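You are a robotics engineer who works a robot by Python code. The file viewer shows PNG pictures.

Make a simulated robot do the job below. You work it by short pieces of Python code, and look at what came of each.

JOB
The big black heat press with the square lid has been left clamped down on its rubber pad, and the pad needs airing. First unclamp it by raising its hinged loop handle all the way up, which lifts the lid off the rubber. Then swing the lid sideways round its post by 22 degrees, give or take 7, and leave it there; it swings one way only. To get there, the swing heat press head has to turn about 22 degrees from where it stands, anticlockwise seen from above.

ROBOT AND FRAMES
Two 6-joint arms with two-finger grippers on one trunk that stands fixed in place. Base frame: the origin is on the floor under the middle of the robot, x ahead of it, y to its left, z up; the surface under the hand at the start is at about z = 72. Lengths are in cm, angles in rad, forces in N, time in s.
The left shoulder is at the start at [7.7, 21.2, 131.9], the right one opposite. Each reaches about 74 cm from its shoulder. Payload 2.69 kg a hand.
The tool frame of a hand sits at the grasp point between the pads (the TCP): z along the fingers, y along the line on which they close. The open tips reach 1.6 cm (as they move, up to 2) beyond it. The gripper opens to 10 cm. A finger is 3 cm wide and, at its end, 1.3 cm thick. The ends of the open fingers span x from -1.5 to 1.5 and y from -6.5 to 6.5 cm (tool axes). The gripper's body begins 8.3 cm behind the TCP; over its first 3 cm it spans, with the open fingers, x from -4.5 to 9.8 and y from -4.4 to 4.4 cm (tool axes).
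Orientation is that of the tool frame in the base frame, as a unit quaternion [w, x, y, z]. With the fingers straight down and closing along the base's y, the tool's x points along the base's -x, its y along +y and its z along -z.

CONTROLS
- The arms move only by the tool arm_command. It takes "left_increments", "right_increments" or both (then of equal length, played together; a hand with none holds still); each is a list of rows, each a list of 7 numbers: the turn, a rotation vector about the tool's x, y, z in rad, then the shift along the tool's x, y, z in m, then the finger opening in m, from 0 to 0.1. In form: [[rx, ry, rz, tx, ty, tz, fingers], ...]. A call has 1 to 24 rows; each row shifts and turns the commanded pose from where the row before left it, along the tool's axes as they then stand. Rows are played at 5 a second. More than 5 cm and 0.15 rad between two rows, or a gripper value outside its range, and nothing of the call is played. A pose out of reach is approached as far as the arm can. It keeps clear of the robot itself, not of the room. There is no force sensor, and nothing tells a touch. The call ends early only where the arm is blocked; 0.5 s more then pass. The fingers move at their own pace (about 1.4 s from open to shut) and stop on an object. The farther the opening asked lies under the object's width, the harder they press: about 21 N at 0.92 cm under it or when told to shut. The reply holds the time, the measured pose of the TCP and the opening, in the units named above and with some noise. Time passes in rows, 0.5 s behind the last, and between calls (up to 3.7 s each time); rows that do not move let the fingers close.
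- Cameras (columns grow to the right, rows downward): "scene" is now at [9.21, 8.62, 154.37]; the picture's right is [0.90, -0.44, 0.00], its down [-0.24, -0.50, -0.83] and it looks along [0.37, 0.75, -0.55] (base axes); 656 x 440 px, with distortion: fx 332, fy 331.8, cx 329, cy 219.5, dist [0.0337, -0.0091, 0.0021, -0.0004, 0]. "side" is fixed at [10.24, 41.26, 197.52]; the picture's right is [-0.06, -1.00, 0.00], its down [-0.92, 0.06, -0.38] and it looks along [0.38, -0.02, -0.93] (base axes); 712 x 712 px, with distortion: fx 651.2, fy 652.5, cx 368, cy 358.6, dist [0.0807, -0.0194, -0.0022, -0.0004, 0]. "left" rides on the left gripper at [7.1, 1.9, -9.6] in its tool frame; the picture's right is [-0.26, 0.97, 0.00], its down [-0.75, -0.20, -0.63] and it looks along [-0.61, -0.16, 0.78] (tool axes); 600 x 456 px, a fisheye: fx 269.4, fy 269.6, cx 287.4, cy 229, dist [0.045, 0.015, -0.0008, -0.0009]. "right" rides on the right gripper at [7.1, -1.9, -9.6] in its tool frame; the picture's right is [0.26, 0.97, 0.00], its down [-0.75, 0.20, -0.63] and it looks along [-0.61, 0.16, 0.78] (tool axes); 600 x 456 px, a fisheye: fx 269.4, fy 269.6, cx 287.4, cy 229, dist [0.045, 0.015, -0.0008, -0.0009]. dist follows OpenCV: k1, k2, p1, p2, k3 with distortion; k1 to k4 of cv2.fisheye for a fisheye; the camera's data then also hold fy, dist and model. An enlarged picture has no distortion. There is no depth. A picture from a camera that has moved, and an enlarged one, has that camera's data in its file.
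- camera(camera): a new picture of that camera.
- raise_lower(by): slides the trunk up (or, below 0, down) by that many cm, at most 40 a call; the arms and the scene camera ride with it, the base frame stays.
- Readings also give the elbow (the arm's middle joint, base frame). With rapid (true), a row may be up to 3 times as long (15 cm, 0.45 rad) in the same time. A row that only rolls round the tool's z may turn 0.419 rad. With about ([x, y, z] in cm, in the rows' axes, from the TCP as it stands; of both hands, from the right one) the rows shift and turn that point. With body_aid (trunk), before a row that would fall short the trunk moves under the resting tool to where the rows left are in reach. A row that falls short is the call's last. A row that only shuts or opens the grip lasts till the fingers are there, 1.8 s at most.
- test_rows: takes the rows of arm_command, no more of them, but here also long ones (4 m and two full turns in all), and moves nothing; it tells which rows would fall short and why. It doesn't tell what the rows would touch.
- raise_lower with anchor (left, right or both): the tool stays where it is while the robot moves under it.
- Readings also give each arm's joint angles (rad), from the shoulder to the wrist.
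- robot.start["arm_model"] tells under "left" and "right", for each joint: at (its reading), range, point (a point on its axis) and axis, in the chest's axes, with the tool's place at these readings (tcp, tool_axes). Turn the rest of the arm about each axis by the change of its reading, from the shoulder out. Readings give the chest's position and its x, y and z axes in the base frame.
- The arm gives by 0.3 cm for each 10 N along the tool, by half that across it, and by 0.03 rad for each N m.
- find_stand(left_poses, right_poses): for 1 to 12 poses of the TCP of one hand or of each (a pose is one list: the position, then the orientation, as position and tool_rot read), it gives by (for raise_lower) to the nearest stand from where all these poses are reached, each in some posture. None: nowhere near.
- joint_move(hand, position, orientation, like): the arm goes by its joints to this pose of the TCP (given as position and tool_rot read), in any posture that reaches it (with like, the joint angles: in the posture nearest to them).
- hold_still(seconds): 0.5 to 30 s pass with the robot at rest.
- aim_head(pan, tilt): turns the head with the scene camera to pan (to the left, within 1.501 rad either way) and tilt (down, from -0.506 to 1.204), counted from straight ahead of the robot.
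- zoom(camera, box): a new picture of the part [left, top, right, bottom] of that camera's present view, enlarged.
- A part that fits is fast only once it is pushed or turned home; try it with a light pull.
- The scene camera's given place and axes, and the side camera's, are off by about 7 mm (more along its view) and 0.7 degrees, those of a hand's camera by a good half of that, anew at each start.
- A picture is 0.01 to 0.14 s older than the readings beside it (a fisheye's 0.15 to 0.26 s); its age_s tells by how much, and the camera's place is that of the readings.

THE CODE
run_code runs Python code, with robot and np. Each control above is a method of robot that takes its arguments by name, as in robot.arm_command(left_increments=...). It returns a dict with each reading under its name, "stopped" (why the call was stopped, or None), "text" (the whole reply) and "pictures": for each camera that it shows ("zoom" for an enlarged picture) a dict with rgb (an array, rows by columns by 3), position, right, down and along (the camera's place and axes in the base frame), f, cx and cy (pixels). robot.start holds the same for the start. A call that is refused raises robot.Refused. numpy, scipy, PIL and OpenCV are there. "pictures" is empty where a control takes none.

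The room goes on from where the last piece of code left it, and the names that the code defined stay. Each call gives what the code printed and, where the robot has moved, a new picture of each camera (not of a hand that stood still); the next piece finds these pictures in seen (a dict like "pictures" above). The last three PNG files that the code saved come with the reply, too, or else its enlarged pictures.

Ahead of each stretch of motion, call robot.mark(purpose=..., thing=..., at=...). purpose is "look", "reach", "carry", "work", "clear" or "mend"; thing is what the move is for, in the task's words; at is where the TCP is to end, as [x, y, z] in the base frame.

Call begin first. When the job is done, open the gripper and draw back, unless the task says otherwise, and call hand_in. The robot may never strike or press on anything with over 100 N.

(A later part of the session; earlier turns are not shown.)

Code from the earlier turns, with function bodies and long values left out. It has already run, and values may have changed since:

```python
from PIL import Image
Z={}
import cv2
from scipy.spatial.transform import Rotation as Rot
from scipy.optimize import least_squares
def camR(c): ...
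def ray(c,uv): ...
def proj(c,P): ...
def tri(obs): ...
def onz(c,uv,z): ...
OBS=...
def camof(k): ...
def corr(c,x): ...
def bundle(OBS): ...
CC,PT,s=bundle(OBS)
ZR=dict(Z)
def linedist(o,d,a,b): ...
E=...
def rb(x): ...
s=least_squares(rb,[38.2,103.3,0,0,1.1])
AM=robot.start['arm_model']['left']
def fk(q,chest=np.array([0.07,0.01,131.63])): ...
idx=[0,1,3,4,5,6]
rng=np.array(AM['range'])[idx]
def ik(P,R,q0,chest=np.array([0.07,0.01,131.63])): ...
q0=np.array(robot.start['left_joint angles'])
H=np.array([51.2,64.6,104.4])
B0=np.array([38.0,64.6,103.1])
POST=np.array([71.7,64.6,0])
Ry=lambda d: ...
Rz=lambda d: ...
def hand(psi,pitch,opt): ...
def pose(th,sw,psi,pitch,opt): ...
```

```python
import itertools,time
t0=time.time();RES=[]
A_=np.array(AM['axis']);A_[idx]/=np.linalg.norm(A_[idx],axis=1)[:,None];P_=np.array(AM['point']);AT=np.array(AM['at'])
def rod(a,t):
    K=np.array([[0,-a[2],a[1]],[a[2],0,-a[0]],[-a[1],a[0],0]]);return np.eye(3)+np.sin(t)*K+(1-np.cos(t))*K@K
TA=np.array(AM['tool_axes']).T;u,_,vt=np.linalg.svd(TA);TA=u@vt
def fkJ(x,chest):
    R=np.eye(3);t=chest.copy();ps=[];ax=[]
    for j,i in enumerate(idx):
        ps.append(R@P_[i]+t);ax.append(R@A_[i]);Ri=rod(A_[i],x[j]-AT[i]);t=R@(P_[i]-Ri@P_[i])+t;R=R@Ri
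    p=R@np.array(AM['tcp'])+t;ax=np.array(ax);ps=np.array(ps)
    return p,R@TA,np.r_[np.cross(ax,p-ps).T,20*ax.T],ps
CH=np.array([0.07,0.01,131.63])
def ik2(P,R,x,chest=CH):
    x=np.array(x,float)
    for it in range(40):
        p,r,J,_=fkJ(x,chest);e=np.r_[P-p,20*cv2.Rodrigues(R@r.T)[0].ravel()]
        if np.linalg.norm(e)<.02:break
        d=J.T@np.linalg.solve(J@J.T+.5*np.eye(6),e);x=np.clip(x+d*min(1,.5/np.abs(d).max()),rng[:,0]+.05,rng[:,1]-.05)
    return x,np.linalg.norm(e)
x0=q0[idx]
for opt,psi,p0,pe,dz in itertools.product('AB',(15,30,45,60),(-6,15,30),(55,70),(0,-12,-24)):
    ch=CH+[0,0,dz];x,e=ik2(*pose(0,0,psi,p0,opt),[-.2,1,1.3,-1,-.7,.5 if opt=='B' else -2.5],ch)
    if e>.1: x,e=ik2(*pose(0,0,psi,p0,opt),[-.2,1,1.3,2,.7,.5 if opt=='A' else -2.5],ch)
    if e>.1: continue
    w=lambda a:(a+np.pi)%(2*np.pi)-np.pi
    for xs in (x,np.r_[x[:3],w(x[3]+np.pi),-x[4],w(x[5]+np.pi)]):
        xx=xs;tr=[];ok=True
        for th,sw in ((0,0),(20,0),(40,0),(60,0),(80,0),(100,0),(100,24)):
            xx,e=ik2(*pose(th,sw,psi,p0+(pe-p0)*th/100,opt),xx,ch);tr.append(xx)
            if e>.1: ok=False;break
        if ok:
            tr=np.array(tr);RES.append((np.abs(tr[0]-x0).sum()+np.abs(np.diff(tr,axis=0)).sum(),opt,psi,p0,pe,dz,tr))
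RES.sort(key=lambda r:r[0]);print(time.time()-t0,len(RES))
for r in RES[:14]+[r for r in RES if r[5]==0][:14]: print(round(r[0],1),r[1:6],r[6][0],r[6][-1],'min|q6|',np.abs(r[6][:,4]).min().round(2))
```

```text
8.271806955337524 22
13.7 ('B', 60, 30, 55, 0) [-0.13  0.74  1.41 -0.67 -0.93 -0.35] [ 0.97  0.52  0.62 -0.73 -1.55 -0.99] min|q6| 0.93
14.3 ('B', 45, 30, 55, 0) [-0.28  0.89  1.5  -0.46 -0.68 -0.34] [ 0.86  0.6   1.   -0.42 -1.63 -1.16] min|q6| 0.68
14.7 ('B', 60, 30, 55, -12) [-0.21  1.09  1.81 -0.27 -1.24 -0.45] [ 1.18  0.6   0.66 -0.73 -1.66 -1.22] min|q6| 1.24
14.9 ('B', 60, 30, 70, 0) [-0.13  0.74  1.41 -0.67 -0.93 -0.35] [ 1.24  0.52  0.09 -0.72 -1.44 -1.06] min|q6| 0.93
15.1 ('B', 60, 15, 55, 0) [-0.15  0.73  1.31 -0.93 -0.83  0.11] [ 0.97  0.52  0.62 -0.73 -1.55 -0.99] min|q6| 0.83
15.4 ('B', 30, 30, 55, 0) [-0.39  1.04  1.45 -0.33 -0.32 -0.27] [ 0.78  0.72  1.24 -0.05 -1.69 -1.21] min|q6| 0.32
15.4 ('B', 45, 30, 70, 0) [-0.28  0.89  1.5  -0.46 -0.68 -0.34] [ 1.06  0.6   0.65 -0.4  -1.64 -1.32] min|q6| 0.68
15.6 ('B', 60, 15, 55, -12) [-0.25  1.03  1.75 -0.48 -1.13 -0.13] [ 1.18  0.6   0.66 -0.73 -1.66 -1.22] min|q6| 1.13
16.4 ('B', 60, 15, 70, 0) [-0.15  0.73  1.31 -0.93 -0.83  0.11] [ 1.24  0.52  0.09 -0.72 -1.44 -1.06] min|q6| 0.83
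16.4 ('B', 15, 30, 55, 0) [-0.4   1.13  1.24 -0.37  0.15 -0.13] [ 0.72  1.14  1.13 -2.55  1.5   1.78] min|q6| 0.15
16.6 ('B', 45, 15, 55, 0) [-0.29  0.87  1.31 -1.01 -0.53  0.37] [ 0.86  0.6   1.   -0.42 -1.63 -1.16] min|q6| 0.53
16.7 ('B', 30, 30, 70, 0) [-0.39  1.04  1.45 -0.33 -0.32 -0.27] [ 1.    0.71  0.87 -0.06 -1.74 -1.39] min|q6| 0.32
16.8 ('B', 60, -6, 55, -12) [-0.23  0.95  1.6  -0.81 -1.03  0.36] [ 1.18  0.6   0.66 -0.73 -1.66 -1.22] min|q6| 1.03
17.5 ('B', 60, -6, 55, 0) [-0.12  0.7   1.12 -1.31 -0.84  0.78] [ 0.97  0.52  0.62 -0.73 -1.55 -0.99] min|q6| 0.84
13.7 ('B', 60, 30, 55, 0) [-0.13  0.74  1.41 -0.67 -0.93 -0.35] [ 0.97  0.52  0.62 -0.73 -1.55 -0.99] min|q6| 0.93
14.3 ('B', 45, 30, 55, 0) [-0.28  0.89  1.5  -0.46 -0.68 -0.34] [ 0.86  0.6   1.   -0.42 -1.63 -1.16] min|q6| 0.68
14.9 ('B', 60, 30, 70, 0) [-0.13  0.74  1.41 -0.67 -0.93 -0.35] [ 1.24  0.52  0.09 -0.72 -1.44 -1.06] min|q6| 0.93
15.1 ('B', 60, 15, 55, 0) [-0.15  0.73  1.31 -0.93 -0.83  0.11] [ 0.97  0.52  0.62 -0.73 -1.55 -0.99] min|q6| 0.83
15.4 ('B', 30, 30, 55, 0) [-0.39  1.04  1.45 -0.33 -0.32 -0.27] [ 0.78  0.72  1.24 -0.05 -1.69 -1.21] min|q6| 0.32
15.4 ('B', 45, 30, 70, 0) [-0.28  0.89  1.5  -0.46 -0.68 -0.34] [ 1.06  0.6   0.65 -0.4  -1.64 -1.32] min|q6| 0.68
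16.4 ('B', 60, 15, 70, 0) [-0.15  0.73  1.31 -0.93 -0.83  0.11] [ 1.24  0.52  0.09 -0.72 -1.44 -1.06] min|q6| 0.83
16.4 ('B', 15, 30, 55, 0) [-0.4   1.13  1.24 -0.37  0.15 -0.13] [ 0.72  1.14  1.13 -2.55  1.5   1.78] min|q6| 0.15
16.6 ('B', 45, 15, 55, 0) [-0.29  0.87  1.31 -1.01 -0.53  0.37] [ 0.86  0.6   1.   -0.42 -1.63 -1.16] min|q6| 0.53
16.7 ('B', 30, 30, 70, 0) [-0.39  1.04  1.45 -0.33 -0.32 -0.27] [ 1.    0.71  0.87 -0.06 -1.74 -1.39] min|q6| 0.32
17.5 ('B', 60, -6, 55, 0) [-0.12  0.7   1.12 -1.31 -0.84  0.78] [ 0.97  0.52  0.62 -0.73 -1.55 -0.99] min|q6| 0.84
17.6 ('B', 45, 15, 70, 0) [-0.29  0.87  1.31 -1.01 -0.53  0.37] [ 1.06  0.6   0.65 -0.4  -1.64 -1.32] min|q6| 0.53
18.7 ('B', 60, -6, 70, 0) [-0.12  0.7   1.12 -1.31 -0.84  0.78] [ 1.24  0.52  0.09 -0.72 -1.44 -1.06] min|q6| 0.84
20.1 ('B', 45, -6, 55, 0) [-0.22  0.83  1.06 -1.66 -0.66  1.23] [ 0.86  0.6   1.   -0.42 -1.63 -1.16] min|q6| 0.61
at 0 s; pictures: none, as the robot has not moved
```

```python
PSI=45;pit=lambda th:16+0.47*th
Pg,Rg=pose(0,0,PSI,pit(0),'B')
Ppre=Pg-7.5*Rg[:,2]
xg,e=ik2(Pg,Rg,[-0.29,0.87,1.31,-1.01,-0.53,0.37]);xp,e2=ik2(Ppre,Rg,xg)
print(Pg,Ppre,xg,e,xp,e2)
def quat(R):
    q=Rot.from_matrix(R).as_quat();return [float(q[3]),*map(float,q[:3])]
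def mat(q): return Rot.from_quat([*q[1:],q[0]]).as_matrix()
tp=np.array([[a,b,1.6] for a in(-1.5,1.5) for b in(-6.5,6.5)]+[[12,2,-10],[9.8,0,-8.3]])
hp=np.array([[38,y,103.1] for y in np.linspace(59.6,69.7,6)]+[[40,59.4,103.3],[40,70,103.3],[43,65,103.8],[48,64.6,104]])
for s_ in np.linspace(0,1,11):
    p,r,_,ps=fkJ(x0+(xp-x0)*s_,CH);W=tp@r.T+p
    print(round(s_,1),p,'z',r[:,2],'elbow',ps[2],'minz',W[:,2].min().round(1),'maxy',W[:,1].max().round(1),'d handle',np.linalg.norm(W[:,None]-hp[None],axis=2).min().round(1))
xx=xg
for th,sw in [(t,0) for t in range(0,121,20)]+[(80,23),(100,23),(120,23)]:
    xx,e=ik2(*pose(th,sw,PSI,min(pit(th),62),'B'),xx);print(th,sw,xx,round(e,2))
```

```text
[ 38.   64.6 103.1] [ 32.9   59.3  104.56] [-0.29  0.87  1.33 -0.97 -0.53  0.32] 0.017812193126393816 [-0.53  0.85  1.69 -0.9  -0.74  0.22] 0.0008840082694237897
0.0 [ 24.85  28.87 132.77] z [-0.  0. -1.] elbow [  6.01  43.27 150.32] minz 131.2 maxy 35.4 d handle 38.9
0.1 [ 30.01  26.9  130.87] z [ 0.13 -0.24 -0.96] elbow [  8.07  45.55 147.26] minz 127.5 maxy 33.0 d handle 37.2
0.2 [ 34.95  25.62 129.68] z [ 0.27 -0.44 -0.86] elbow [  9.47  47.43 143.64] minz 124.9 maxy 30.1 d handle 37.0
0.3 [ 39.63  25.65 128.88] z [ 0.43 -0.57 -0.7 ] elbow [ 10.13  48.84 139.63] minz 123.1 maxy 27.4 d handle 37.8
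0.4 [ 43.84  27.4  127.97] z [ 0.6  -0.6  -0.52] elbow [ 10.02  49.72 135.39] minz 122.4 maxy 29.2 d handle 38.6
0.5 [ 47.16  30.96 126.43] z [ 0.77 -0.54 -0.36] elbow [  9.13  50.02 131.12] minz 122.3 maxy 35.3 d handle 35.9
0.6 [ 49.06  36.12 123.87] z [ 0.9  -0.37 -0.23] elbow [  7.52  49.71 126.98] minz 122.0 maxy 41.7 d handle 28.7
0.7 [ 48.93  42.35 120.12] z [ 0.98 -0.12 -0.15] elbow [  5.27  48.77 123.16] minz 116.0 maxy 48.7 d handle 20.3
0.8 [ 46.3   48.88 115.32] z [ 0.98  0.16 -0.13] elbow [  2.52  47.2  119.79] minz 109.6 maxy 54.7 d handle 11.3
0.9 [ 40.92  54.82 109.92] z [ 0.88  0.45 -0.15] elbow [ -0.6   45.   116.98] minz 103.3 maxy 59.4 d handle 1.4
1.0 [ 32.9   59.3  104.56] z [ 0.68  0.71 -0.19] elbow [ -3.9   42.22 114.84] minz 97.7 maxy 61.5 d handle 7.2
0 0 [-0.29  0.87  1.33 -0.97 -0.53  0.32] 0.02
20 0 [-0.34  1.01  1.62 -0.42 -0.74 -0.21] 0.0
40 0 [-0.28  1.17  1.76 -0.05 -0.95 -0.52] 0.0
60 0 [-0.04  1.19  1.74  0.2  -1.18 -0.88] 0.0
80 0 [ 0.32  1.05  1.54  0.21 -1.38 -1.28] 0.0
100 0 [ 0.66  0.89  1.18  0.06 -1.41 -1.57] 0.0
120 0 [ 0.88  0.78  0.78 -0.08 -1.2  -1.6 ] 0.0
80 23 [ 0.66  0.62  1.38 -0.38 -1.8  -1.19] 0.02
100 23 [ 0.92  0.61  0.89 -0.38 -1.65 -1.26] 0.0
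120 23 [ 1.3   0.59  0.08 -0.53 -1.16 -1.06] 0.44
at 0 s; pictures: none, as the robot has not moved
```

```python
tp=np.array([[a,b,c] for a in(-1.5,1.5) for b in(-6.5,6.5) for c in (2,-3,-8)]+[[12,2,-10],[9.8,0,-8.3]])
for back,up,dpsi in [(12,0,0),(15,0,0),(15,2,-8),(13,3,-8),(13,3,0),(17,2,0)]:
    Rp=hand(PSI+dpsi,pit(0)+up*2,'B');Pp=Pg-back*Rg[:,2]+[0,0,up]
    xp,e=ik2(Pp,Rp,xg);ds=[];dl=[]
    for s_ in np.linspace(0,1,41):
        p,r,_,ps=fkJ(x0+(xp-x0)*s_,CH);W=tp@r.T+p
        ds.append(np.linalg.norm(W[:,None]-hp[None],axis=2).min())
        a=np.array(robot.start['left_position']);u=(Pp-a)/np.linalg.norm(Pp-a);dl.append(np.linalg.norm(np.cross(p-a,u)))
    print(back,up,dpsi,Pp,xp,round(e,2),'clear',np.round(min(ds),1),'off line',np.round(max(dl),1),'elbow',ps[2])
```

```text
12 0 0 [ 29.84  56.11 105.44] [-0.65  0.82  1.87 -0.93 -0.82  0.19] 0.0 clear 4.0 off line 21.0 elbow [ -7.11  41.04 115.64]
15 0 0 [ 27.8   53.99 106.02] [-0.73  0.78  1.97 -0.97 -0.86  0.17] 0.02 clear 6.5 off line 20.6 elbow [ -9.19  39.84 116.02]
15 2 -8 [ 27.8   53.99 108.02] [-0.9   1.07  2.04 -0.89 -0.83  0.36] 0.0 clear 7.9 off line 19.5 elbow [ -8.93  44.53 123.89]
13 3 -8 [ 29.16  55.41 108.63] [-0.89  1.17  2.02 -0.79 -0.85  0.36] 0.0 clear 6.6 off line 19.6 elbow [ -7.08  46.11 125.65]
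13 3 0 [ 29.16  55.41 108.63] [-0.74  0.96  2.08 -0.7  -0.98  0.02] 0.01 clear 6.3 off line 20.5 elbow [ -7.46  43.45 119.51]
17 2 0 [ 26.44  52.58 108.41] [-0.81  0.83  2.15 -0.84 -0.97  0.02] 0.0 clear 9.2 off line 20.0 elbow [-10.41  40.62 118.31]
at 0 s; pictures: none, as the robot has not moved
```

```python
def rows_from(P,R,poses,grips):
    rows=[]
    for (p,r),g in zip(poses,grips):
        rows.append([*map(float,Rot.from_matrix(R.T@r).as_rotvec()),*map(float,R.T@(p-P)/100),float(g)]);P,R=p,r
    return rows
Ppre=Pg-8*Rg[:,2];xp,e=ik2(Ppre,Rg,xg)
Ps=np.array(robot.start['left_position']);Rs=mat(robot.start['left_tool_rot'])
c1=Ps+np.array([7,4,-8]);c2=Ppre-11*Rg[:,2]+[2,0,2]
def bez(s): return (1-s)**3*Ps+3*s*(1-s)**2*c1+3*s*s*(1-s)*c2+s**3*Ppre
N=24;xx=x0.copy();path=[];xs=[]
for i in range(1,N+1):
    s_=i/N;xx[3:]=x0[3:]+(xp[3:]-x0[3:])*s_
    for it in range(30):
        p,r,J,ps=fkJ(xx,CH);xx[:3]+=np.linalg.solve(J[:3,:3].T@J[:3,:3]+.1*np.eye(3),J[:3,:3].T@(bez(s_)-p))*.7
    p,r,J,ps=fkJ(xx,CH);path.append((p,r));xs.append(xx.copy())
rows=rows_from(Ps,Rs,path,np.interp(range(N),[0,12,N-1],[.1,.1,.06]))
for (p,r),x,row in zip(path,xs,rows): print(p,r[:,2],x,'elb',fkJ(x,CH)[3][2],np.linalg.norm(row[:3]).round(3),np.linalg.norm(row[3:6]).round(3))
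print(robot.test_rows(left_increments=rows)['text'])
```

```text
[ 25.65  29.47 131.82] [-0.02  0.11 -0.99] [ 0.28  2.42  2.08 -0.78  1.52 -2.53] elb [  6.06  40.22 153.41] 0.223 0.014
[ 26.35  30.18 130.7 ] [-0.06  0.24 -0.97] [ 0.15  2.59  2.09 -0.79  1.42 -2.41] elb [  7.16  36.32 156.29] 0.219 0.015
[ 26.95  31.02 129.52] [-0.11  0.4  -0.91] [ 0.02  2.79  2.1  -0.79  1.32 -2.29] elb [  9.48  31.11 158.68] 0.229 0.016
[ 27.45  31.97 128.28] [-0.19  0.61 -0.77] [-0.16  3.07  2.11 -0.8   1.22 -2.17] elb [ 13.63  23.39 159.65] 0.283 0.016
[ 28.25  32.04 126.86] [-0.17  0.68 -0.72] [-0.23  3.19  2.13 -0.8   1.12 -2.05] elb [ 15.61  20.3  159.14] 0.113 0.016
[ 28.15  32.29 123.77] [-0.14  0.98 -0.16] [-0.58  3.87  2.13 -0.81  1.02 -1.93] elb [ 22.7    3.62 147.75] 0.674 0.031
[ 16.92  32.5  119.23] [ 0.69  0.6  -0.4 ] [-29.65  47.18   3.4   -0.81   0.93  -1.81] elb [-19.01  27.97 133.31] 1.301 0.121
[ 21.45  28.73 115.67] [ 0.3   0.76 -0.58] [-54.14  86.37  -8.99  -0.82   0.83  -1.69] elb [  0.16  -4.36 122.01] 1.615 0.069
[ 35.27  14.42 132.83] [ 0.85  0.14 -0.51] [-65.89  81.06 -27.67  -0.82   0.73  -1.57] elb [  2.66  -6.81 144.91] 1.328 0.263
[ 16.6   25.31 148.34] [-0.29  0.53  0.79] [-18.3   93.25 -22.52  -0.83   0.63  -1.45] elb [ 14.54  -3.74 118.72] 3.071 0.266
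[ 34.13  25.88 133.16] [0.48 0.6  0.64] [-63.   105.71 -16.52  -0.83   0.53  -1.33] elb [  8.64  -4.39 118.41] 0.875 0.232
[ 36.85  20.29 123.18] [ 0.67  0.57 -0.48] [-91.42  24.04 -14.95  -0.84   0.43  -1.22] elb [  6.54  -8.6  132.19] 2.921 0.118
[ 20.76  27.18 106.95] [-0.22  0.44 -0.87] [-67.14  37.31 -14.97  -0.85   0.34  -1.1 ] elb [ 28.13  -0.35 139.58] 1.104 0.239
[ -7.52  12.98 122.74] [-0.36 -0.68 -0.64] [-75.08  52.26 -15.36  -0.85   0.24  -0.98] elb [  9.18  47.24 144.14] 3.013 0.354
[-19.25  24.34 132.28] [-0.69  0.72  0.  ] [-44.12   4.46 -40.21  -0.86   0.14  -0.86] elb [ 11.52  -6.53 138.22] 2.548 0.189
[ 32.37  28.88 117.33] [ 0.17  0.21 -0.96] [-41.52   0.38 -46.3   -0.86   0.04  -0.74] elb [ 24.07  15.34 158.55] 3.072 0.539
[ 32.94  26.33 109.51] [ 0.17  0.72 -0.67] [-73.27 -32.05 -58.7   -0.87  -0.06  -0.62] elb [ 21.68  -5.11 138.53] 0.982 0.082
[ 30.65  50.06 108.57] [ 0.36  0.03 -0.93] [-73.24 -29.83 -58.32  -0.87  -0.16  -0.5 ] elb [ 13.85  44.7  149.11] 2.311 0.239
[ 30.27  52.94 108.62] [ 0.48  0.02 -0.88] [-73.1  -29.58 -58.21  -0.88  -0.25  -0.38] elb [  7.49  46.91 145.85] 0.355 0.029
[ 30.57  54.29 107.63] [ 0.59 -0.01 -0.81] [-72.94 -29.35 -58.1   -0.88  -0.35  -0.26] elb [  2.65  47.94 140.79] 0.347 0.017
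[ 30.94  55.58 106.73] [ 0.64 -0.03 -0.77] [-72.82 -29.23 -57.99  -0.89  -0.45  -0.14] elb [  0.96  48.1  137.29] 0.241 0.016
[ 31.39  56.79 105.93] [ 0.66 -0.04 -0.75] [-72.72 -29.14 -57.88  -0.89  -0.55  -0.02] elb [  0.41  48.06 134.44] 0.214 0.015
[ 31.93  57.92 105.24] [ 0.68 -0.06 -0.73] [-72.62 -29.08 -57.76  -0.9   -0.65   0.1 ] elb [  0.55  47.95 132.01] 0.204 0.014
[ 32.56  58.94 104.66] [ 0.7  -0.08 -0.71] [-72.51 -29.02 -57.63  -0.91  -0.75   0.22] elb [  1.2   47.8  129.91] 0.201 0.013
Traceback (most recent call last):
  File "code12", line 18, in <module>
    print(robot.test_rows(left_increments=rows)['text'])
          ~~~~~~~~~~~~~~~^^^^^^^^^^^^^^^^^^^^^^
Refused: row 18 goes too far
at 0 s; pictures: scene, side
```

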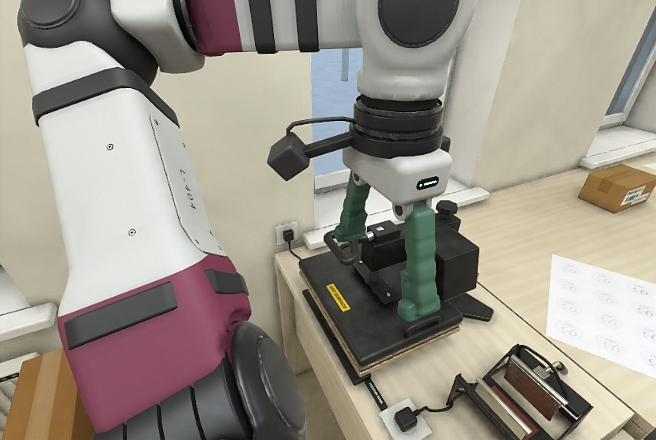

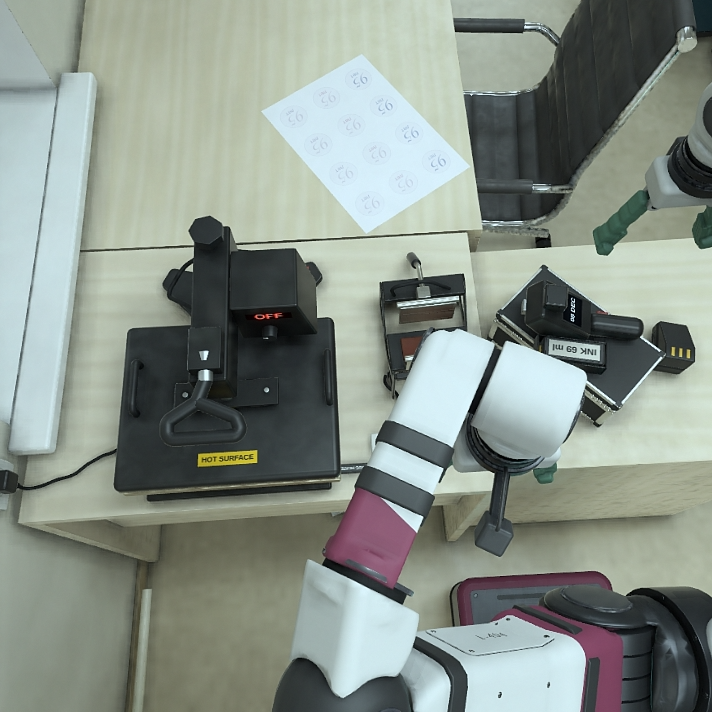

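```python
N=24
def opt_path(wp=0.12):
    def f(v):
        X=np.vstack([x0,v.reshape(N-1,6),xp]);F=[fkJ(x,CH) for x in X]
        Pp=np.array([a[0] for a in F]);r=[np.diff(X,axis=0).ravel()*3,np.diff(X,2,axis=0).ravel()*25]
        r.append((Pp-np.array([bez(i/N) for i in range(N+1)])).ravel()*wp)
        r.append(np.concatenate([cv2.Rodrigues(F[i][1].T@F[i+1][1])[0].ravel() for i in range(N)])*8)
        return np.concatenate(r)
    from scipy.sparse import lil_matrix
    v0=np.array([x0+(xp-x0)*i/N for i in range(1,N)]).ravel()
    s=least_squares(f,v0,bounds=(np.tile(rng[:,0]+.1,N-1),np.tile(rng[:,1]-.1,N-1)),max_nfev=12)
    return np.vstack([x0,s.x.reshape(N-1,6),xp])
t0=time.time();X=opt_path();print(time.time()-t0)
path=[fkJ(x,CH)[:2] for x in X[1:]]
rows=rows_from(Ps,Rs,path,np.interp(range(N),[0,12,N-1],[.1,.1,.06]))
for (p,r),x,row in zip(path,X[1:],rows):
    W=tp@r.T+p
    print(p,r[:,2],x,'elb',fkJ(x,CH)[3][2],np.linalg.norm(row[:3]).round(3),np.linalg.norm(row[3:6]).round(3),np.linalg.norm(W[:,None]-hp[None],axis=2).min().round(1))
```

```text
19.792905807495117
[ 25.69  29.47 131.94] [-0.07 -0.07 -0.99] [ 0.3   2.23  2.   -0.75  1.62 -2.55] elb [  7.22  43.78 149.75] 0.198 0.014 37.4
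[ 26.5   30.19 130.94] [-0.14 -0.14 -0.98] [ 0.2   2.2   1.93 -0.73  1.62 -2.45] elb [  8.28  44.33 148.98] 0.2 0.015 36.4
[ 27.27  31.   129.81] [-0.19 -0.22 -0.96] [ 0.1   2.17  1.86 -0.7   1.63 -2.35] elb [  9.14  44.93 148.05] 0.201 0.016 35.5
[ 28.01  31.87 128.54] [-0.22 -0.3  -0.93] [ 0.    2.13  1.8  -0.68  1.62 -2.25] elb [  9.78  45.57 146.95] 0.202 0.017 34.7
[ 28.7   32.81 127.15] [-0.23 -0.38 -0.89] [-0.09  2.09  1.74 -0.65  1.61 -2.15] elb [ 10.18  46.23 145.73] 0.202 0.018 34.0
[ 29.35  33.81 125.64] [-0.23 -0.46 -0.86] [-0.17  2.05  1.68 -0.61  1.59 -2.05] elb [ 10.32  46.89 144.41] 0.203 0.019 33.4
[ 29.97  34.87 124.04] [-0.2  -0.54 -0.82] [-0.25  2.    1.62 -0.58  1.56 -1.96] elb [ 10.21  47.53 143.03] 0.203 0.02 32.1
[ 30.57  35.98 122.35] [-0.15 -0.6  -0.79] [-0.33  1.96  1.58 -0.55  1.52 -1.86] elb [  9.85  48.13 141.6 ] 0.204 0.021 29.1
[ 31.16  37.16 120.57] [-0.08 -0.65 -0.75] [-0.4   1.91  1.54 -0.51  1.47 -1.75] elb [  9.25  48.67 140.16] 0.205 0.022 25.7
[ 31.75  38.41 118.72] [ 0.   -0.69 -0.73] [-0.46  1.85  1.51 -0.48  1.41 -1.65] elb [  8.45  49.13 138.72] 0.207 0.023 22.3
[ 32.36  39.73 116.82] [ 0.1  -0.7  -0.71] [-0.51  1.8   1.49 -0.45  1.33 -1.54] elb [  7.49  49.5  137.28] 0.209 0.024 19.1
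[ 32.99  41.13 114.86] [ 0.2  -0.69 -0.69] [-0.55  1.74  1.47 -0.43  1.23 -1.43] elb [  6.39  49.76 135.85] 0.211 0.025 16.1
[ 33.64  42.6  112.88] [ 0.31 -0.66 -0.68] [-0.59  1.68  1.47 -0.41  1.12 -1.32] elb [  5.22  49.9  134.41] 0.213 0.026 13.3
[ 34.31  44.15 110.92] [ 0.42 -0.61 -0.67] [-0.61  1.61  1.48 -0.4   1.   -1.2 ] elb [  4.    49.93 132.94] 0.215 0.026 10.9
[ 34.96  45.75 109.01] [ 0.52 -0.53 -0.67] [-0.63  1.55  1.49 -0.41  0.86 -1.07] elb [  2.78  49.83 131.43] 0.217 0.026 8.9
[ 35.58  47.4  107.24] [ 0.62 -0.43 -0.66] [-0.64  1.48  1.51 -0.42  0.7  -0.94] elb [  1.6   49.6  129.85] 0.219 0.025 6.7
[ 36.12  49.07 105.68] [ 0.7  -0.31 -0.65] [-0.64  1.41  1.54 -0.45  0.54 -0.81] elb [  0.48  49.23 128.2 ] 0.22 0.023 5.3
[ 36.55  50.75 104.43] [ 0.76 -0.18 -0.62] [-0.63  1.34  1.57 -0.49  0.36 -0.67] elb [ -0.55  48.72 126.46] 0.222 0.021 4.6
[ 36.81  52.43 103.57] [ 0.81 -0.03 -0.59] [-0.63  1.26  1.6  -0.54  0.18 -0.52] elb [ -1.48  48.05 124.64] 0.225 0.019 4.8
[ 36.81  54.07 103.13] [ 0.84  0.12 -0.53] [-0.61  1.18  1.63 -0.6  -0.   -0.38] elb [ -2.3   47.22 122.75] 0.229 0.017 5.5
[ 36.47  55.63 103.1 ] [ 0.84  0.28 -0.46] [-0.6   1.1   1.65 -0.67 -0.19 -0.23] elb [ -2.99  46.22 120.8 ] 0.235 0.016 6.2
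[ 35.68  57.03 103.42] [ 0.82  0.43 -0.38] [-0.58  1.02  1.68 -0.75 -0.38 -0.08] elb [ -3.55  45.03 118.82] 0.241 0.016 5.6
[ 34.39  58.17 103.97] [ 0.76  0.58 -0.29] [-0.56  0.94  1.7  -0.83 -0.56  0.07] elb [ -3.97  43.66 116.85] 0.247 0.018 5.9
[ 32.56  58.94 104.66] [ 0.68  0.71 -0.19] [-0.54  0.85  1.71 -0.91 -0.75  0.22] elb [ -4.27  42.12 114.94] 0.252 0.021 7.2
at 0 s; pictures: none, as the robot has not moved
```

```python
Rp=hand(PSI-8,pit(0)+4,'B');Pp=Pg-15*Rg[:,2]+[0,0,2]
xp,e=ik2(Pp,Rp,xg);like=np.zeros(7);like[idx]=xp
robot.mark(purpose='reach',thing='loop handle of the heat press',at=[float(v) for v in Pg])
r=robot.joint_move(hand='left',position=[float(v) for v in Pp],orientation=quat(Rp),like=[float(v) for v in like])
print(r['text']);print(Pp,quat(Rp),like)
```

```text
t: 3.6
left_position: [27.76, 54.01, 107.98]
left_tool_rot: [0.2, 0.422, 0.677, 0.569]
left_grip_width: 10.02
left_joint angles: [-0.892, 1.058, 0.0, 2.033, -0.887, -0.829, 0.342]
left_elbow: [-8.77, 44.18, 123.77]
right_position: [52.47, 4.36, 129.5]
right_tool_rot: [0.0, 0.0, 1.0, 0.001]
right_grip_width: 9.98
right_joint angles: [1.923, 0.028, 0.0, 0.155, -2.728, 1.955, -2.705]
right_elbow: [33.71, -9.34, 143.48]
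trunk travel left (down, up): [-87.5, 6.5]
chest position: [0.07, 0.03, 131.65]
chest axes: [[1.0, 0.0, -0.0002], [0.0, 1.0, -0.0003], [0.0002, 0.0003, 1.0]]
head pan, tilt: [1.117, 0.585]
[ 27.8   53.99 108.02] [0.20082917620117852, 0.42060322611615303, 0.6779879364607869, 0.5684126372457637] [-0.9   1.07  0.    2.04 -0.89 -0.83  0.36]
at 4 s; pictures: scene, left, side
```

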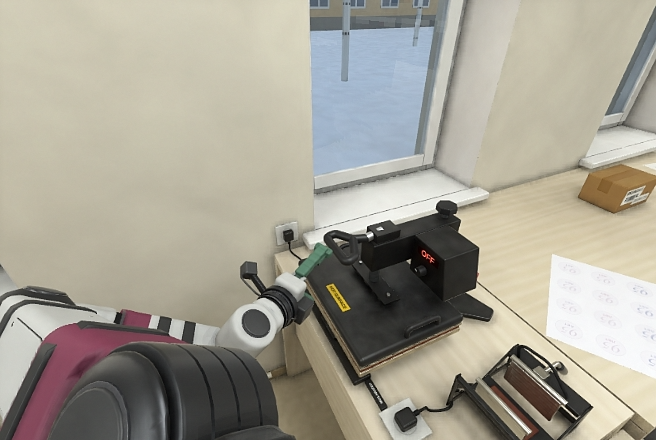

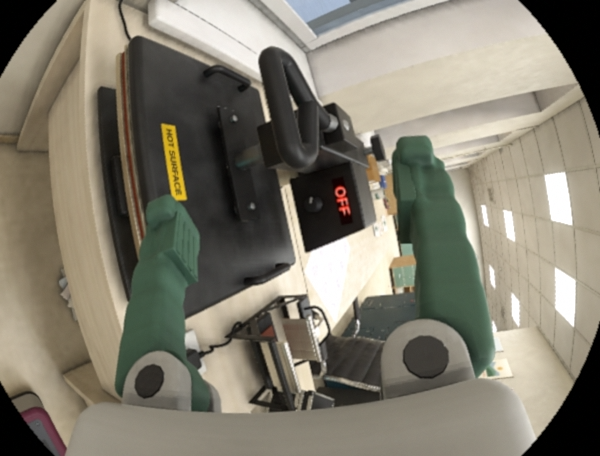

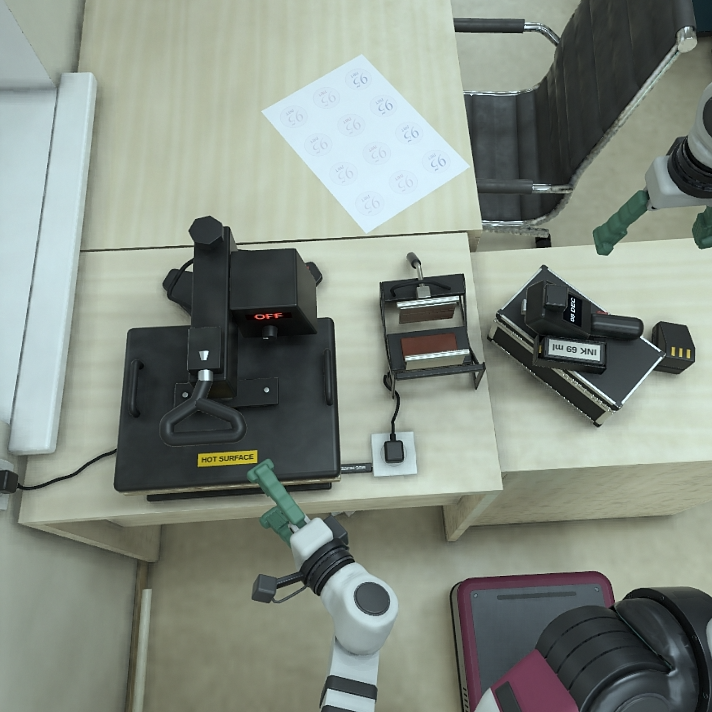

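```python
def zoom(k,cam,box,fix=True):
    c=robot.zoom(camera=cam,box=box)['pictures']['zoom'];ZR[k]=c
    Z[k]=corr(c,CC[cam]) if cam in('scene','side') and fix else c
    return Z[k]
def overlay(c,pts,name,col=(255,0,0)):
    im=c['rgb'].copy()
    for u,v in proj(c,np.array(pts)):
        if abs(u)<3000 and abs(v)<3000: cv2.circle(im,(int(round(u)),int(round(v))),2,col,-1)
    Image.fromarray(im).save(name)
c=zoom('l4','left',[150,30,390,250])
mp=[[38,y,103.1] for y in np.linspace(59.6,69.7,5)]+[PT[k] for k in('blkBL','blkBR','blkFL','blkFR','stBL','stBR','stFL','stFR','boltL','boltR')]
overlay(c,mp,'o1.png')
c=zoom('sc5','scene',[290,190,500,385]);overlay(c,mp,'o2.png')
c=zoom('sc6','scene',[318,205,408,275]);overlay(c,mp,'o3.png')
print({a:b for a,b in Z['l4'].items() if a!='rgb'})
```

```text
{'position': array([ 17.46,  53.9 , 113.8 ]), 'right': array([ 0.48, -0.21,  0.85]), 'down': array([-0.12, -0.98, -0.17]), 'along': array([ 0.87, -0.02, -0.49]), 'f': 527.4, 'cx': 349.4, 'cy': 530.5, 'age_s': 0.24}
at 4 s; pictures: o1.png, o2.png, o3.png
```

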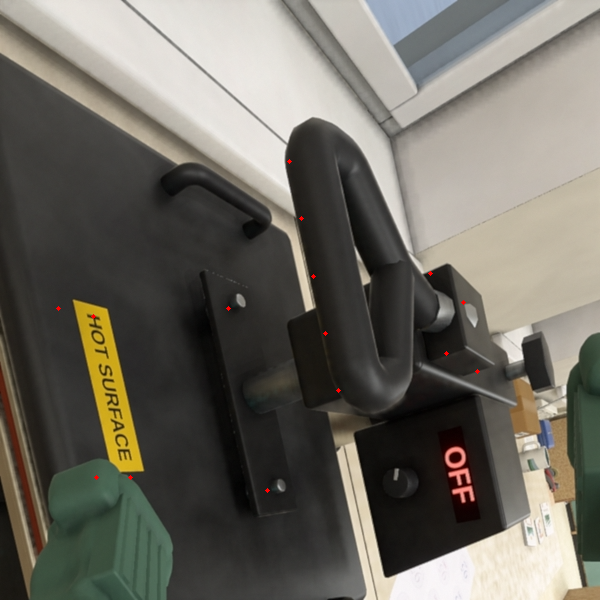

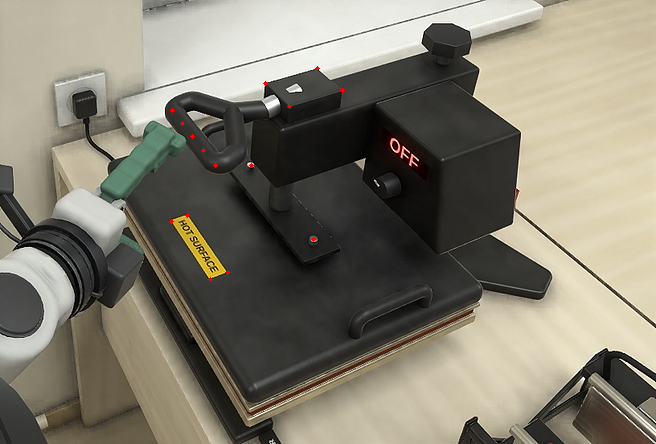

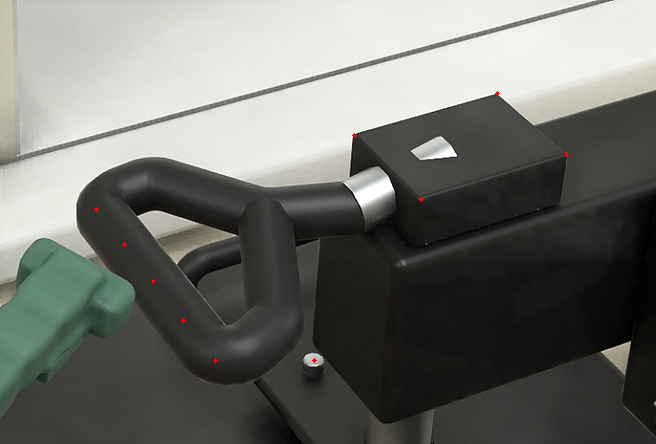

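```python
zoom('l5','left',[305,90,395,180]);zoom('l6','left',[150,95,270,225]);zoom('s4','side',[230,440,330,560])
```

```text
at 4 s; pictures: 021_zoom.png, 022_zoom.png, 023_zoom.png
```

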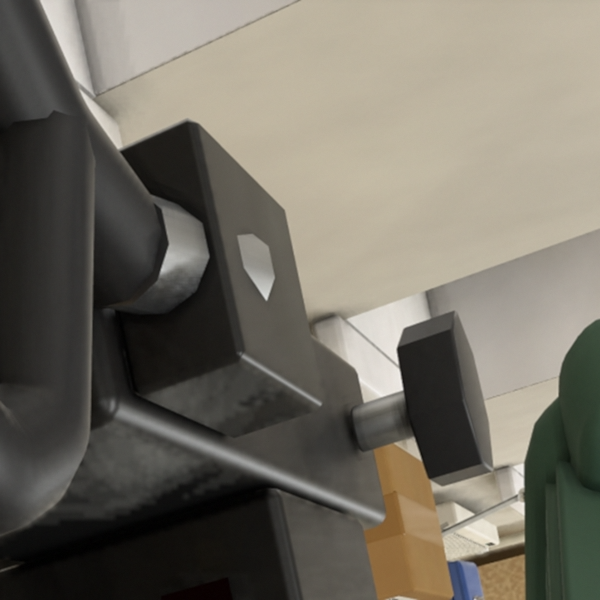

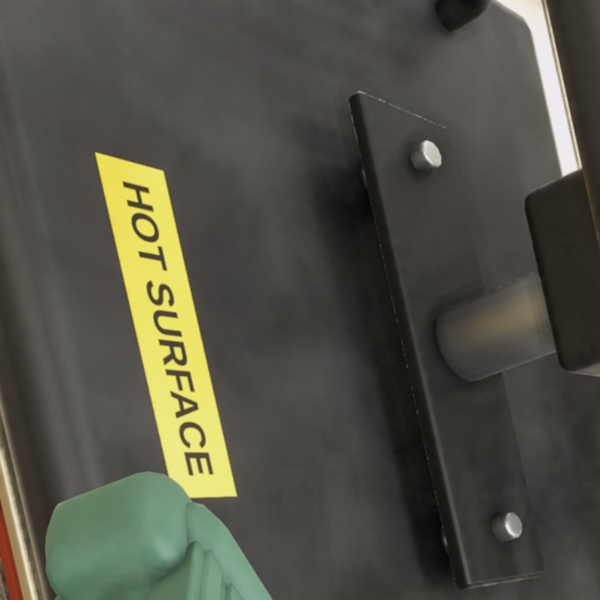

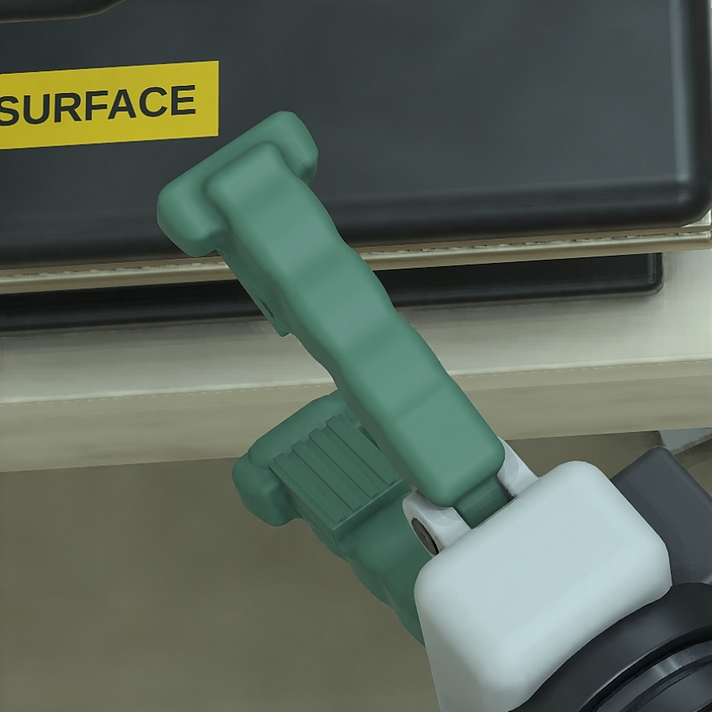

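```python
for n,k,uv in [('blkFL','l5',(196,121)),('blkBL','l5',(285,210)),('blkBR','l5',(320,405)),('blkFR','l5',(242,356)),('knob','l5',(474,392)),
  ('stFL','l6',(95,152)),('stBL','l6',(163,170)),('stBR','l6',(236,496)),('boltL','l6',(432,154)),('boltR','l6',(514,525)),
  ('blkFL','sc6',(354,135)),('blkBL','sc6',(497,95)),('blkBR','sc6',(566,155)),('blkFR','sc6',(421,198))]: OBS[n][k]=uv
for n in('boxFR',): OBS.pop(n,None)
def corr2(c,x):
    c=dict(c);M=camR(c);R=M.T@Rot.from_rotvec(x[:3]).as_matrix()@M
    c['position']=np.array(c['position'])+M.T@x[3:]
    for a in('right','down','along'):c[a]=R@np.array(c[a])
    return c
def bundle2(OBS):
    cams=['scene','side','left','right'];names=list(OBS)
    P0=np.array([tri(OBS[n])[0] for n in names])
    pre=[]
    for j,n in enumerate(names):
        for k,uv in OBS[n].items():
            o,d=ray(ZR[k],uv);M=camR(ZR[k]);pre.append((j,cams.index(camof(k)),o,M,M@d,0.004 if k in('l0','r0','sc0','s0') else 0.0018))
    def res(x):
        r=[];Rs=[Rot.from_rotvec(x[6*i:6*i+3]).as_matrix() for i in range(4)]
        for i,c in enumerate(cams):
            s=1 if i<2 else .55
            r+=list(x[6*i:6*i+3]/(np.radians(.45)*s))+list(x[6*i+3:6*i+6]/(np.array([.4,.4,.7])*s))
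        for j,i,o,M,d,sg in pre:
            v=M@(x[24+3*j:27+3*j]-o)-x[6*i+3:6*i+6]
            r+=list(np.cross(v/np.linalg.norm(v),Rs[i]@d)/sg)
        return np.array(r)
    s=least_squares(res,np.r_[np.zeros(24),P0.ravel()],loss='soft_l1')
    return {c:s.x[6*i:6*i+6] for i,c in enumerate(cams)},{n:s.x[24+3*j:27+3*j] for j,n in enumerate(names)},s
CC,PT,s=bundle2(OBS)
for c in CC: print(c,np.degrees(CC[c][:3]),CC[c][3:])
for k in ZR: Z[k]=corr2(ZR[k],CC[camof(k)])
def zoom(k,cam,box):
    c=robot.zoom(camera=cam,box=box)['pictures']['zoom'];ZR[k]=c;Z[k]=corr2(c,CC[cam]);return Z[k]
for k,o in OBS.items(): print(k,*tri(o))
E+= [('l4',(293,205)),('l4',(322,345)),('l4',(345,205)),('l4',(373,335)),('sc6',(85,228)),('sc6',(178,358)),('sc6',(130,210)),('sc6',(215,315))]
s=least_squares(rb,[38.2,103.8,0,0,1.1]);print('bar',s.x,s.fun)
Pl=np.array(r['left_position']);Rl=mat(r['left_tool_rot'])
ft=[Pl+Rl@np.array([a,b,1.6]) for a in(-1.5,0,1.5) for b in(-6.3,-5,5,6.3)]
overlay(Z['s4'],ft,'o1.png');overlay(Z['sc6'],ft,'o2.png');overlay(corr2(seen['left'],CC['left']),ft,'o3.png')
```

```text
scene [ 0.   -0.19 -0.3 ] [0.09 0.16 0.47]
side [ 0.37 -0.27 -0.08] [-0.05 -0.18  0.02]
left [-0.23  0.11 -0.01] [-0.05  0.27 -0.02]
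right [-0.35  0.36  0.16] [ 0.11  0.18 -0.94]
blkBL [ 54.72  66.54 106.52] [0.04 0.08 0.09 0.04 0.04 0.06]
blkBR [ 54.75  61.81 106.45] [0.05 0.05 0.08 0.01 0.01 0.01]
blkFL [ 47.9   66.5  106.51] [0.04 0.02 0.05 0.07 0.03 0.03]
blkFR [ 48.05  61.82 106.45] [0.08 0.12 0.03 0.12 0.03 0.03]
trap [ 50.05  64.1  106.64] [0.07 0.07 0.07 0.03]
stBL [39.84 69.1  87.88] [0.05 0.05 0.01 0.06 0.03]
stBR [39.88 59.08 87.9 ] [0.06 0.08 0.09 0.13 0.07]
stFR [37.74 59.1  87.77] [0.03 0.12 0.03 0.09]
stFL [37.67 69.1  87.75] [0.04 0.11 0.08 0.07 0.03]
boltR [49.79 57.1  90.53] [0.04 0.04 0.1  0.05]
boltL [49.8  71.14 90.5 ] [0.01 0.01 0.02]
knob [ 71.12  64.19 108.11] [0.07 0.06 0.17 0.07]
boxBR [ 69.61  50.23 103.99] [0.06 0.03 0.03]
papA [90.6  37.46 75.24] [0.19 0.09 0.21 0.18]
papB [126.19  60.3   74.87] [0.03 0.45 0.6  0.12]
papC [141.69  35.26  75.46] [0.2  0.11 0.17]
papD [107.55  13.02  74.4 ] [0.45 0.52 0.07]
bar [ 38.08 103.97   0.     0.01   1.04] [-0.03  0.01  0.11  0.07 -0.03  0.1   0.02 -0.05 -0.11 -0.06  0.04  0.02  0.08  0.08  0.    0.06 -0.21 -0.02 -0.05 -0.03]
at 4 s; pictures: o1.png, o2.png, o3.png
```

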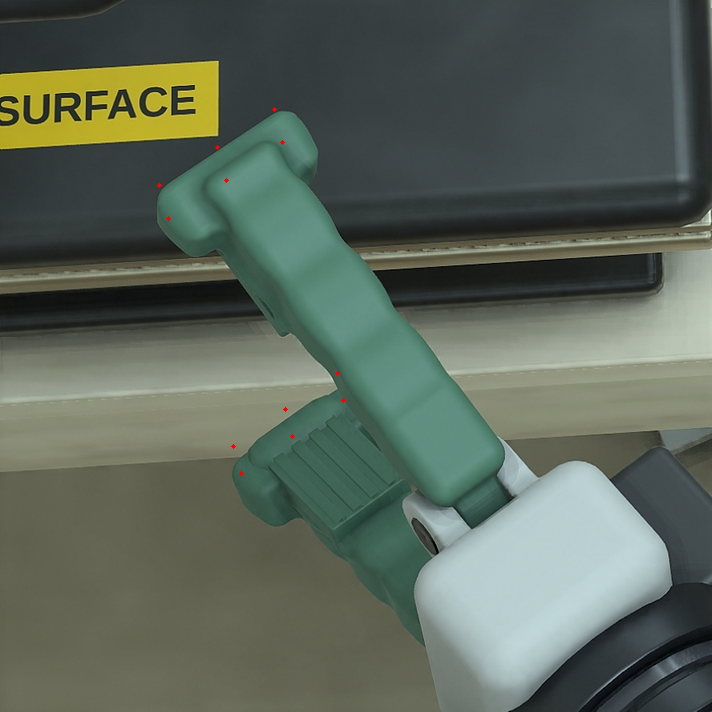

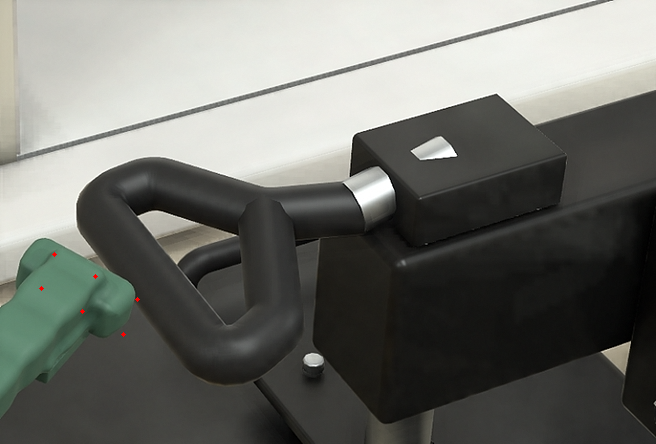

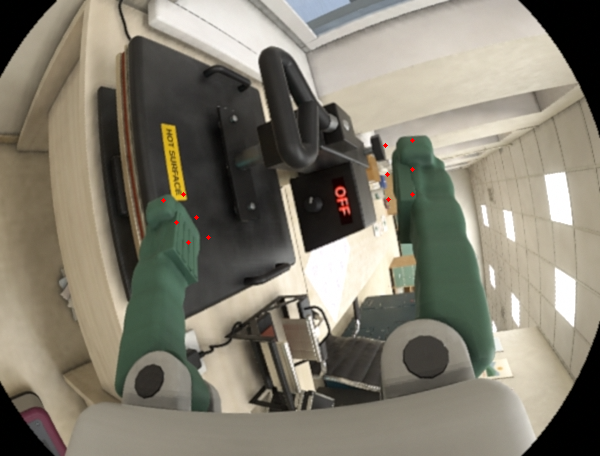

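```python
B0=np.array([38.05,64.25,103.8]);H=np.array([51.05,64.25,105.2]);POST=np.array([71.3,64.25,0])
DEEP=0.4
def gp(th,sw=0,pitch=None):
    P,R=pose(th,sw,PSI,min(pit(th),62) if pitch is None else pitch,'B');return P+DEEP*R[:,2],R
from scipy.spatial.transform import Slerp
Pg,Rg=gp(0)
Pc,Rc=Pp.copy(),Rp.copy()
sl=Slerp([0,1],Rot.from_matrix([Rc,Rg]));n=9;path=[]
cm=Pg-8*Rg[:,2]
for i in range(1,n+1):
    u=i/n;s_=.5*(u*u*(3-2*u))+.5*(1-(1-u)**2)
    path.append(((1-s_)**2*Pc+2*s_*(1-s_)*cm+s_**2*Pg,sl(min(1,s_*1.4)).as_matrix()))
rows=rows_from(Pc,Rc,path,np.interp(range(n),[0,5,n-1],[.09,.052,.052]))
print(robot.test_rows(left_increments=rows)['text'])
def go(path,grips,show=True):
    global Pc,Rc,r
    rows=rows_from(Pc,Rc,path,grips);r=robot.arm_command(left_increments=rows)
    Pc,Rc=path[-1]
    Pm=np.array(r['left_position']);Rm=mat(r['left_tool_rot'])
    if show: print('t',r['t'],'stopped',r['stopped'],'pos',Pm,'err',Pm-Pc,'rot err',np.degrees(Rot.from_matrix(Rm@Rc.T).as_rotvec()),'grip',r['left_grip_width'],r['left_joint angles'],'chest',r['chest position'])
    return Pm,Rm
robot.mark(purpose='reach',thing='loop handle of the heat press',at=[float(v) for v in Pg])
go(path,np.interp(range(n),[0,5,n-1],[.09,.052,.052]))
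```

```text
every row is in reach
t 5.7 stopped None pos [ 38.19  64.56 103.61] err [-0.13  0.03 -0.11] rot err [ 0.06 -0.11 -0.08] grip 5.2 [-0.291, 0.878, 0.0, 1.346, -0.941, -0.545, 0.288] chest [0.09, 0.03, 131.65]
at 6 s; pictures: scene, left, side
```

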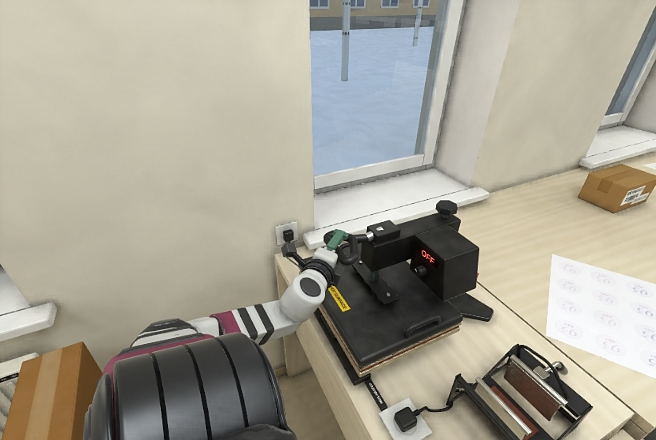

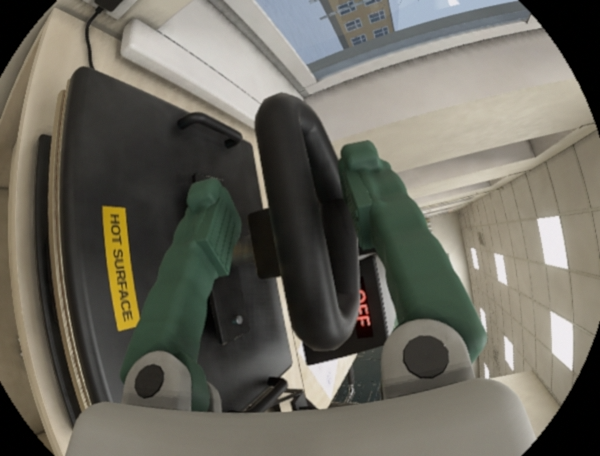

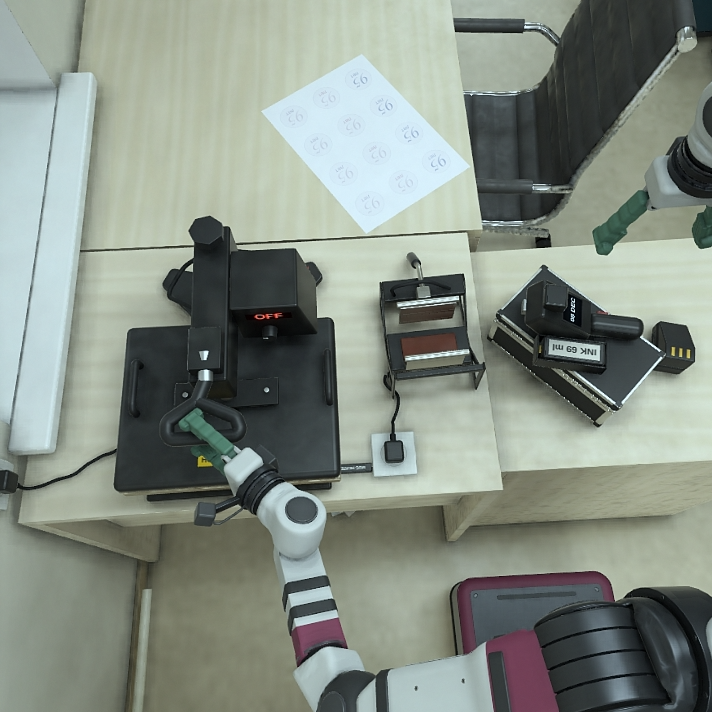

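```python
c=zoom('l7','left',[150,80,430,360])
Pl=np.array(r['left_position']);Rl=mat(r['left_tool_rot'])
ft=[Pl+Rl@np.array([a,b,z]) for a in(-1.1,1.1) for b in(-2.6,2.6) for z in (0.9,-1.5)]
overlay(c,ft+[B0+[0,y,0] for y in range(-5,6)],'o1.png')
c=zoom('s5','side',[150,370,270,490]);overlay(c,ft+[B0+[0,y,0] for y in range(-5,6)],'o2.png')
c=zoom('sc7','scene',[305,205,405,280]);overlay(c,ft+[B0+[0,y,0] for y in range(-5,6)],'o3.png')
```

```text
at 6 s; pictures: o1.png, o2.png, o3.png
```

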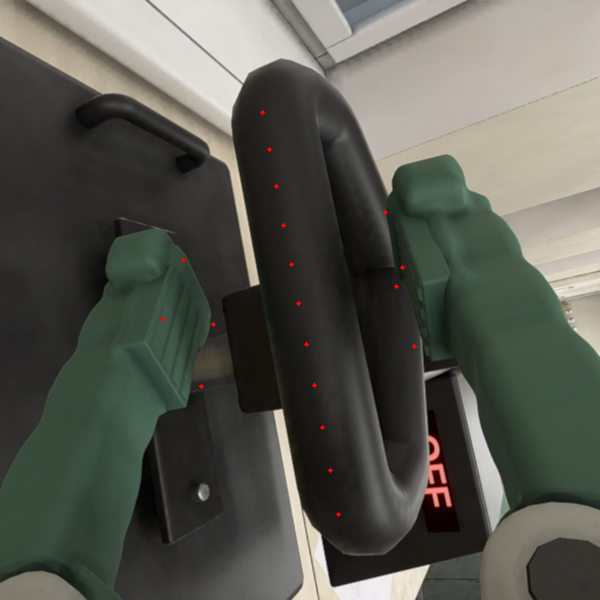

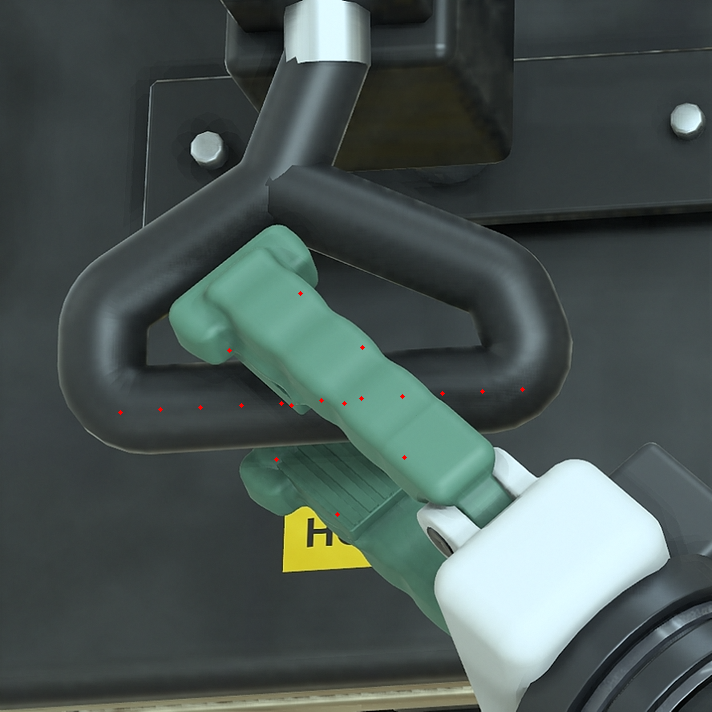

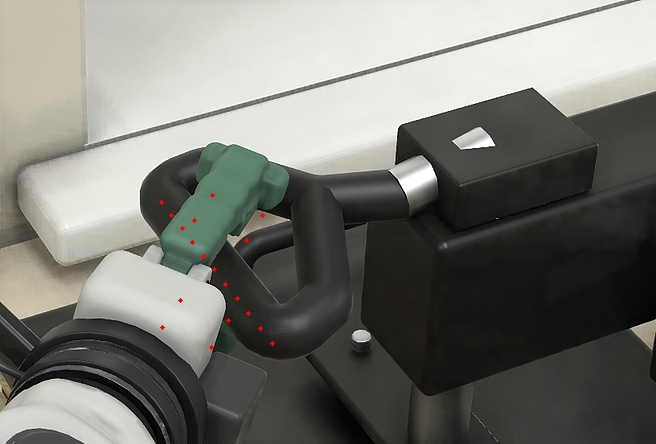

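```python
B0=np.array([38.05,64.25,104.05]);H=np.array([51.05,64.25,105.45])
robot.mark(purpose='reach',thing='loop handle of the heat press',at=[float(v) for v in gp(0)[0]])
go([gp(0),gp(0)],[.03,0.008])
robot.mark(purpose='work',thing='loop handle of the heat press',at=[float(v) for v in gp(30)[0]])
ths=[1.5,4,7,11,15,19,23,27,30]
go([gp(t) for t in ths],[0.008]*len(ths))
```

```text
t 6.8 stopped None pos [ 38.33  64.6  104.1 ] err [0.01 0.07 0.13] rot err [ 0.13 -0.13 -0.13] grip 2.12 [-0.291, 0.885, 0.0, 1.353, -0.925, -0.548, 0.276] chest [0.06, 0.0, 131.66]
t 9.1 stopped None pos [ 38.85  64.72 110.  ] err [-0.49  0.19 -0.6 ] rot err [-0.7   0.66  0.26] grip 2.16 [-0.323, 1.105, 0.0, 1.721, -0.192, -0.867, -0.393] chest [-0.19, 0.14, 131.88]
at 9 s; pictures: scene, left, side
```

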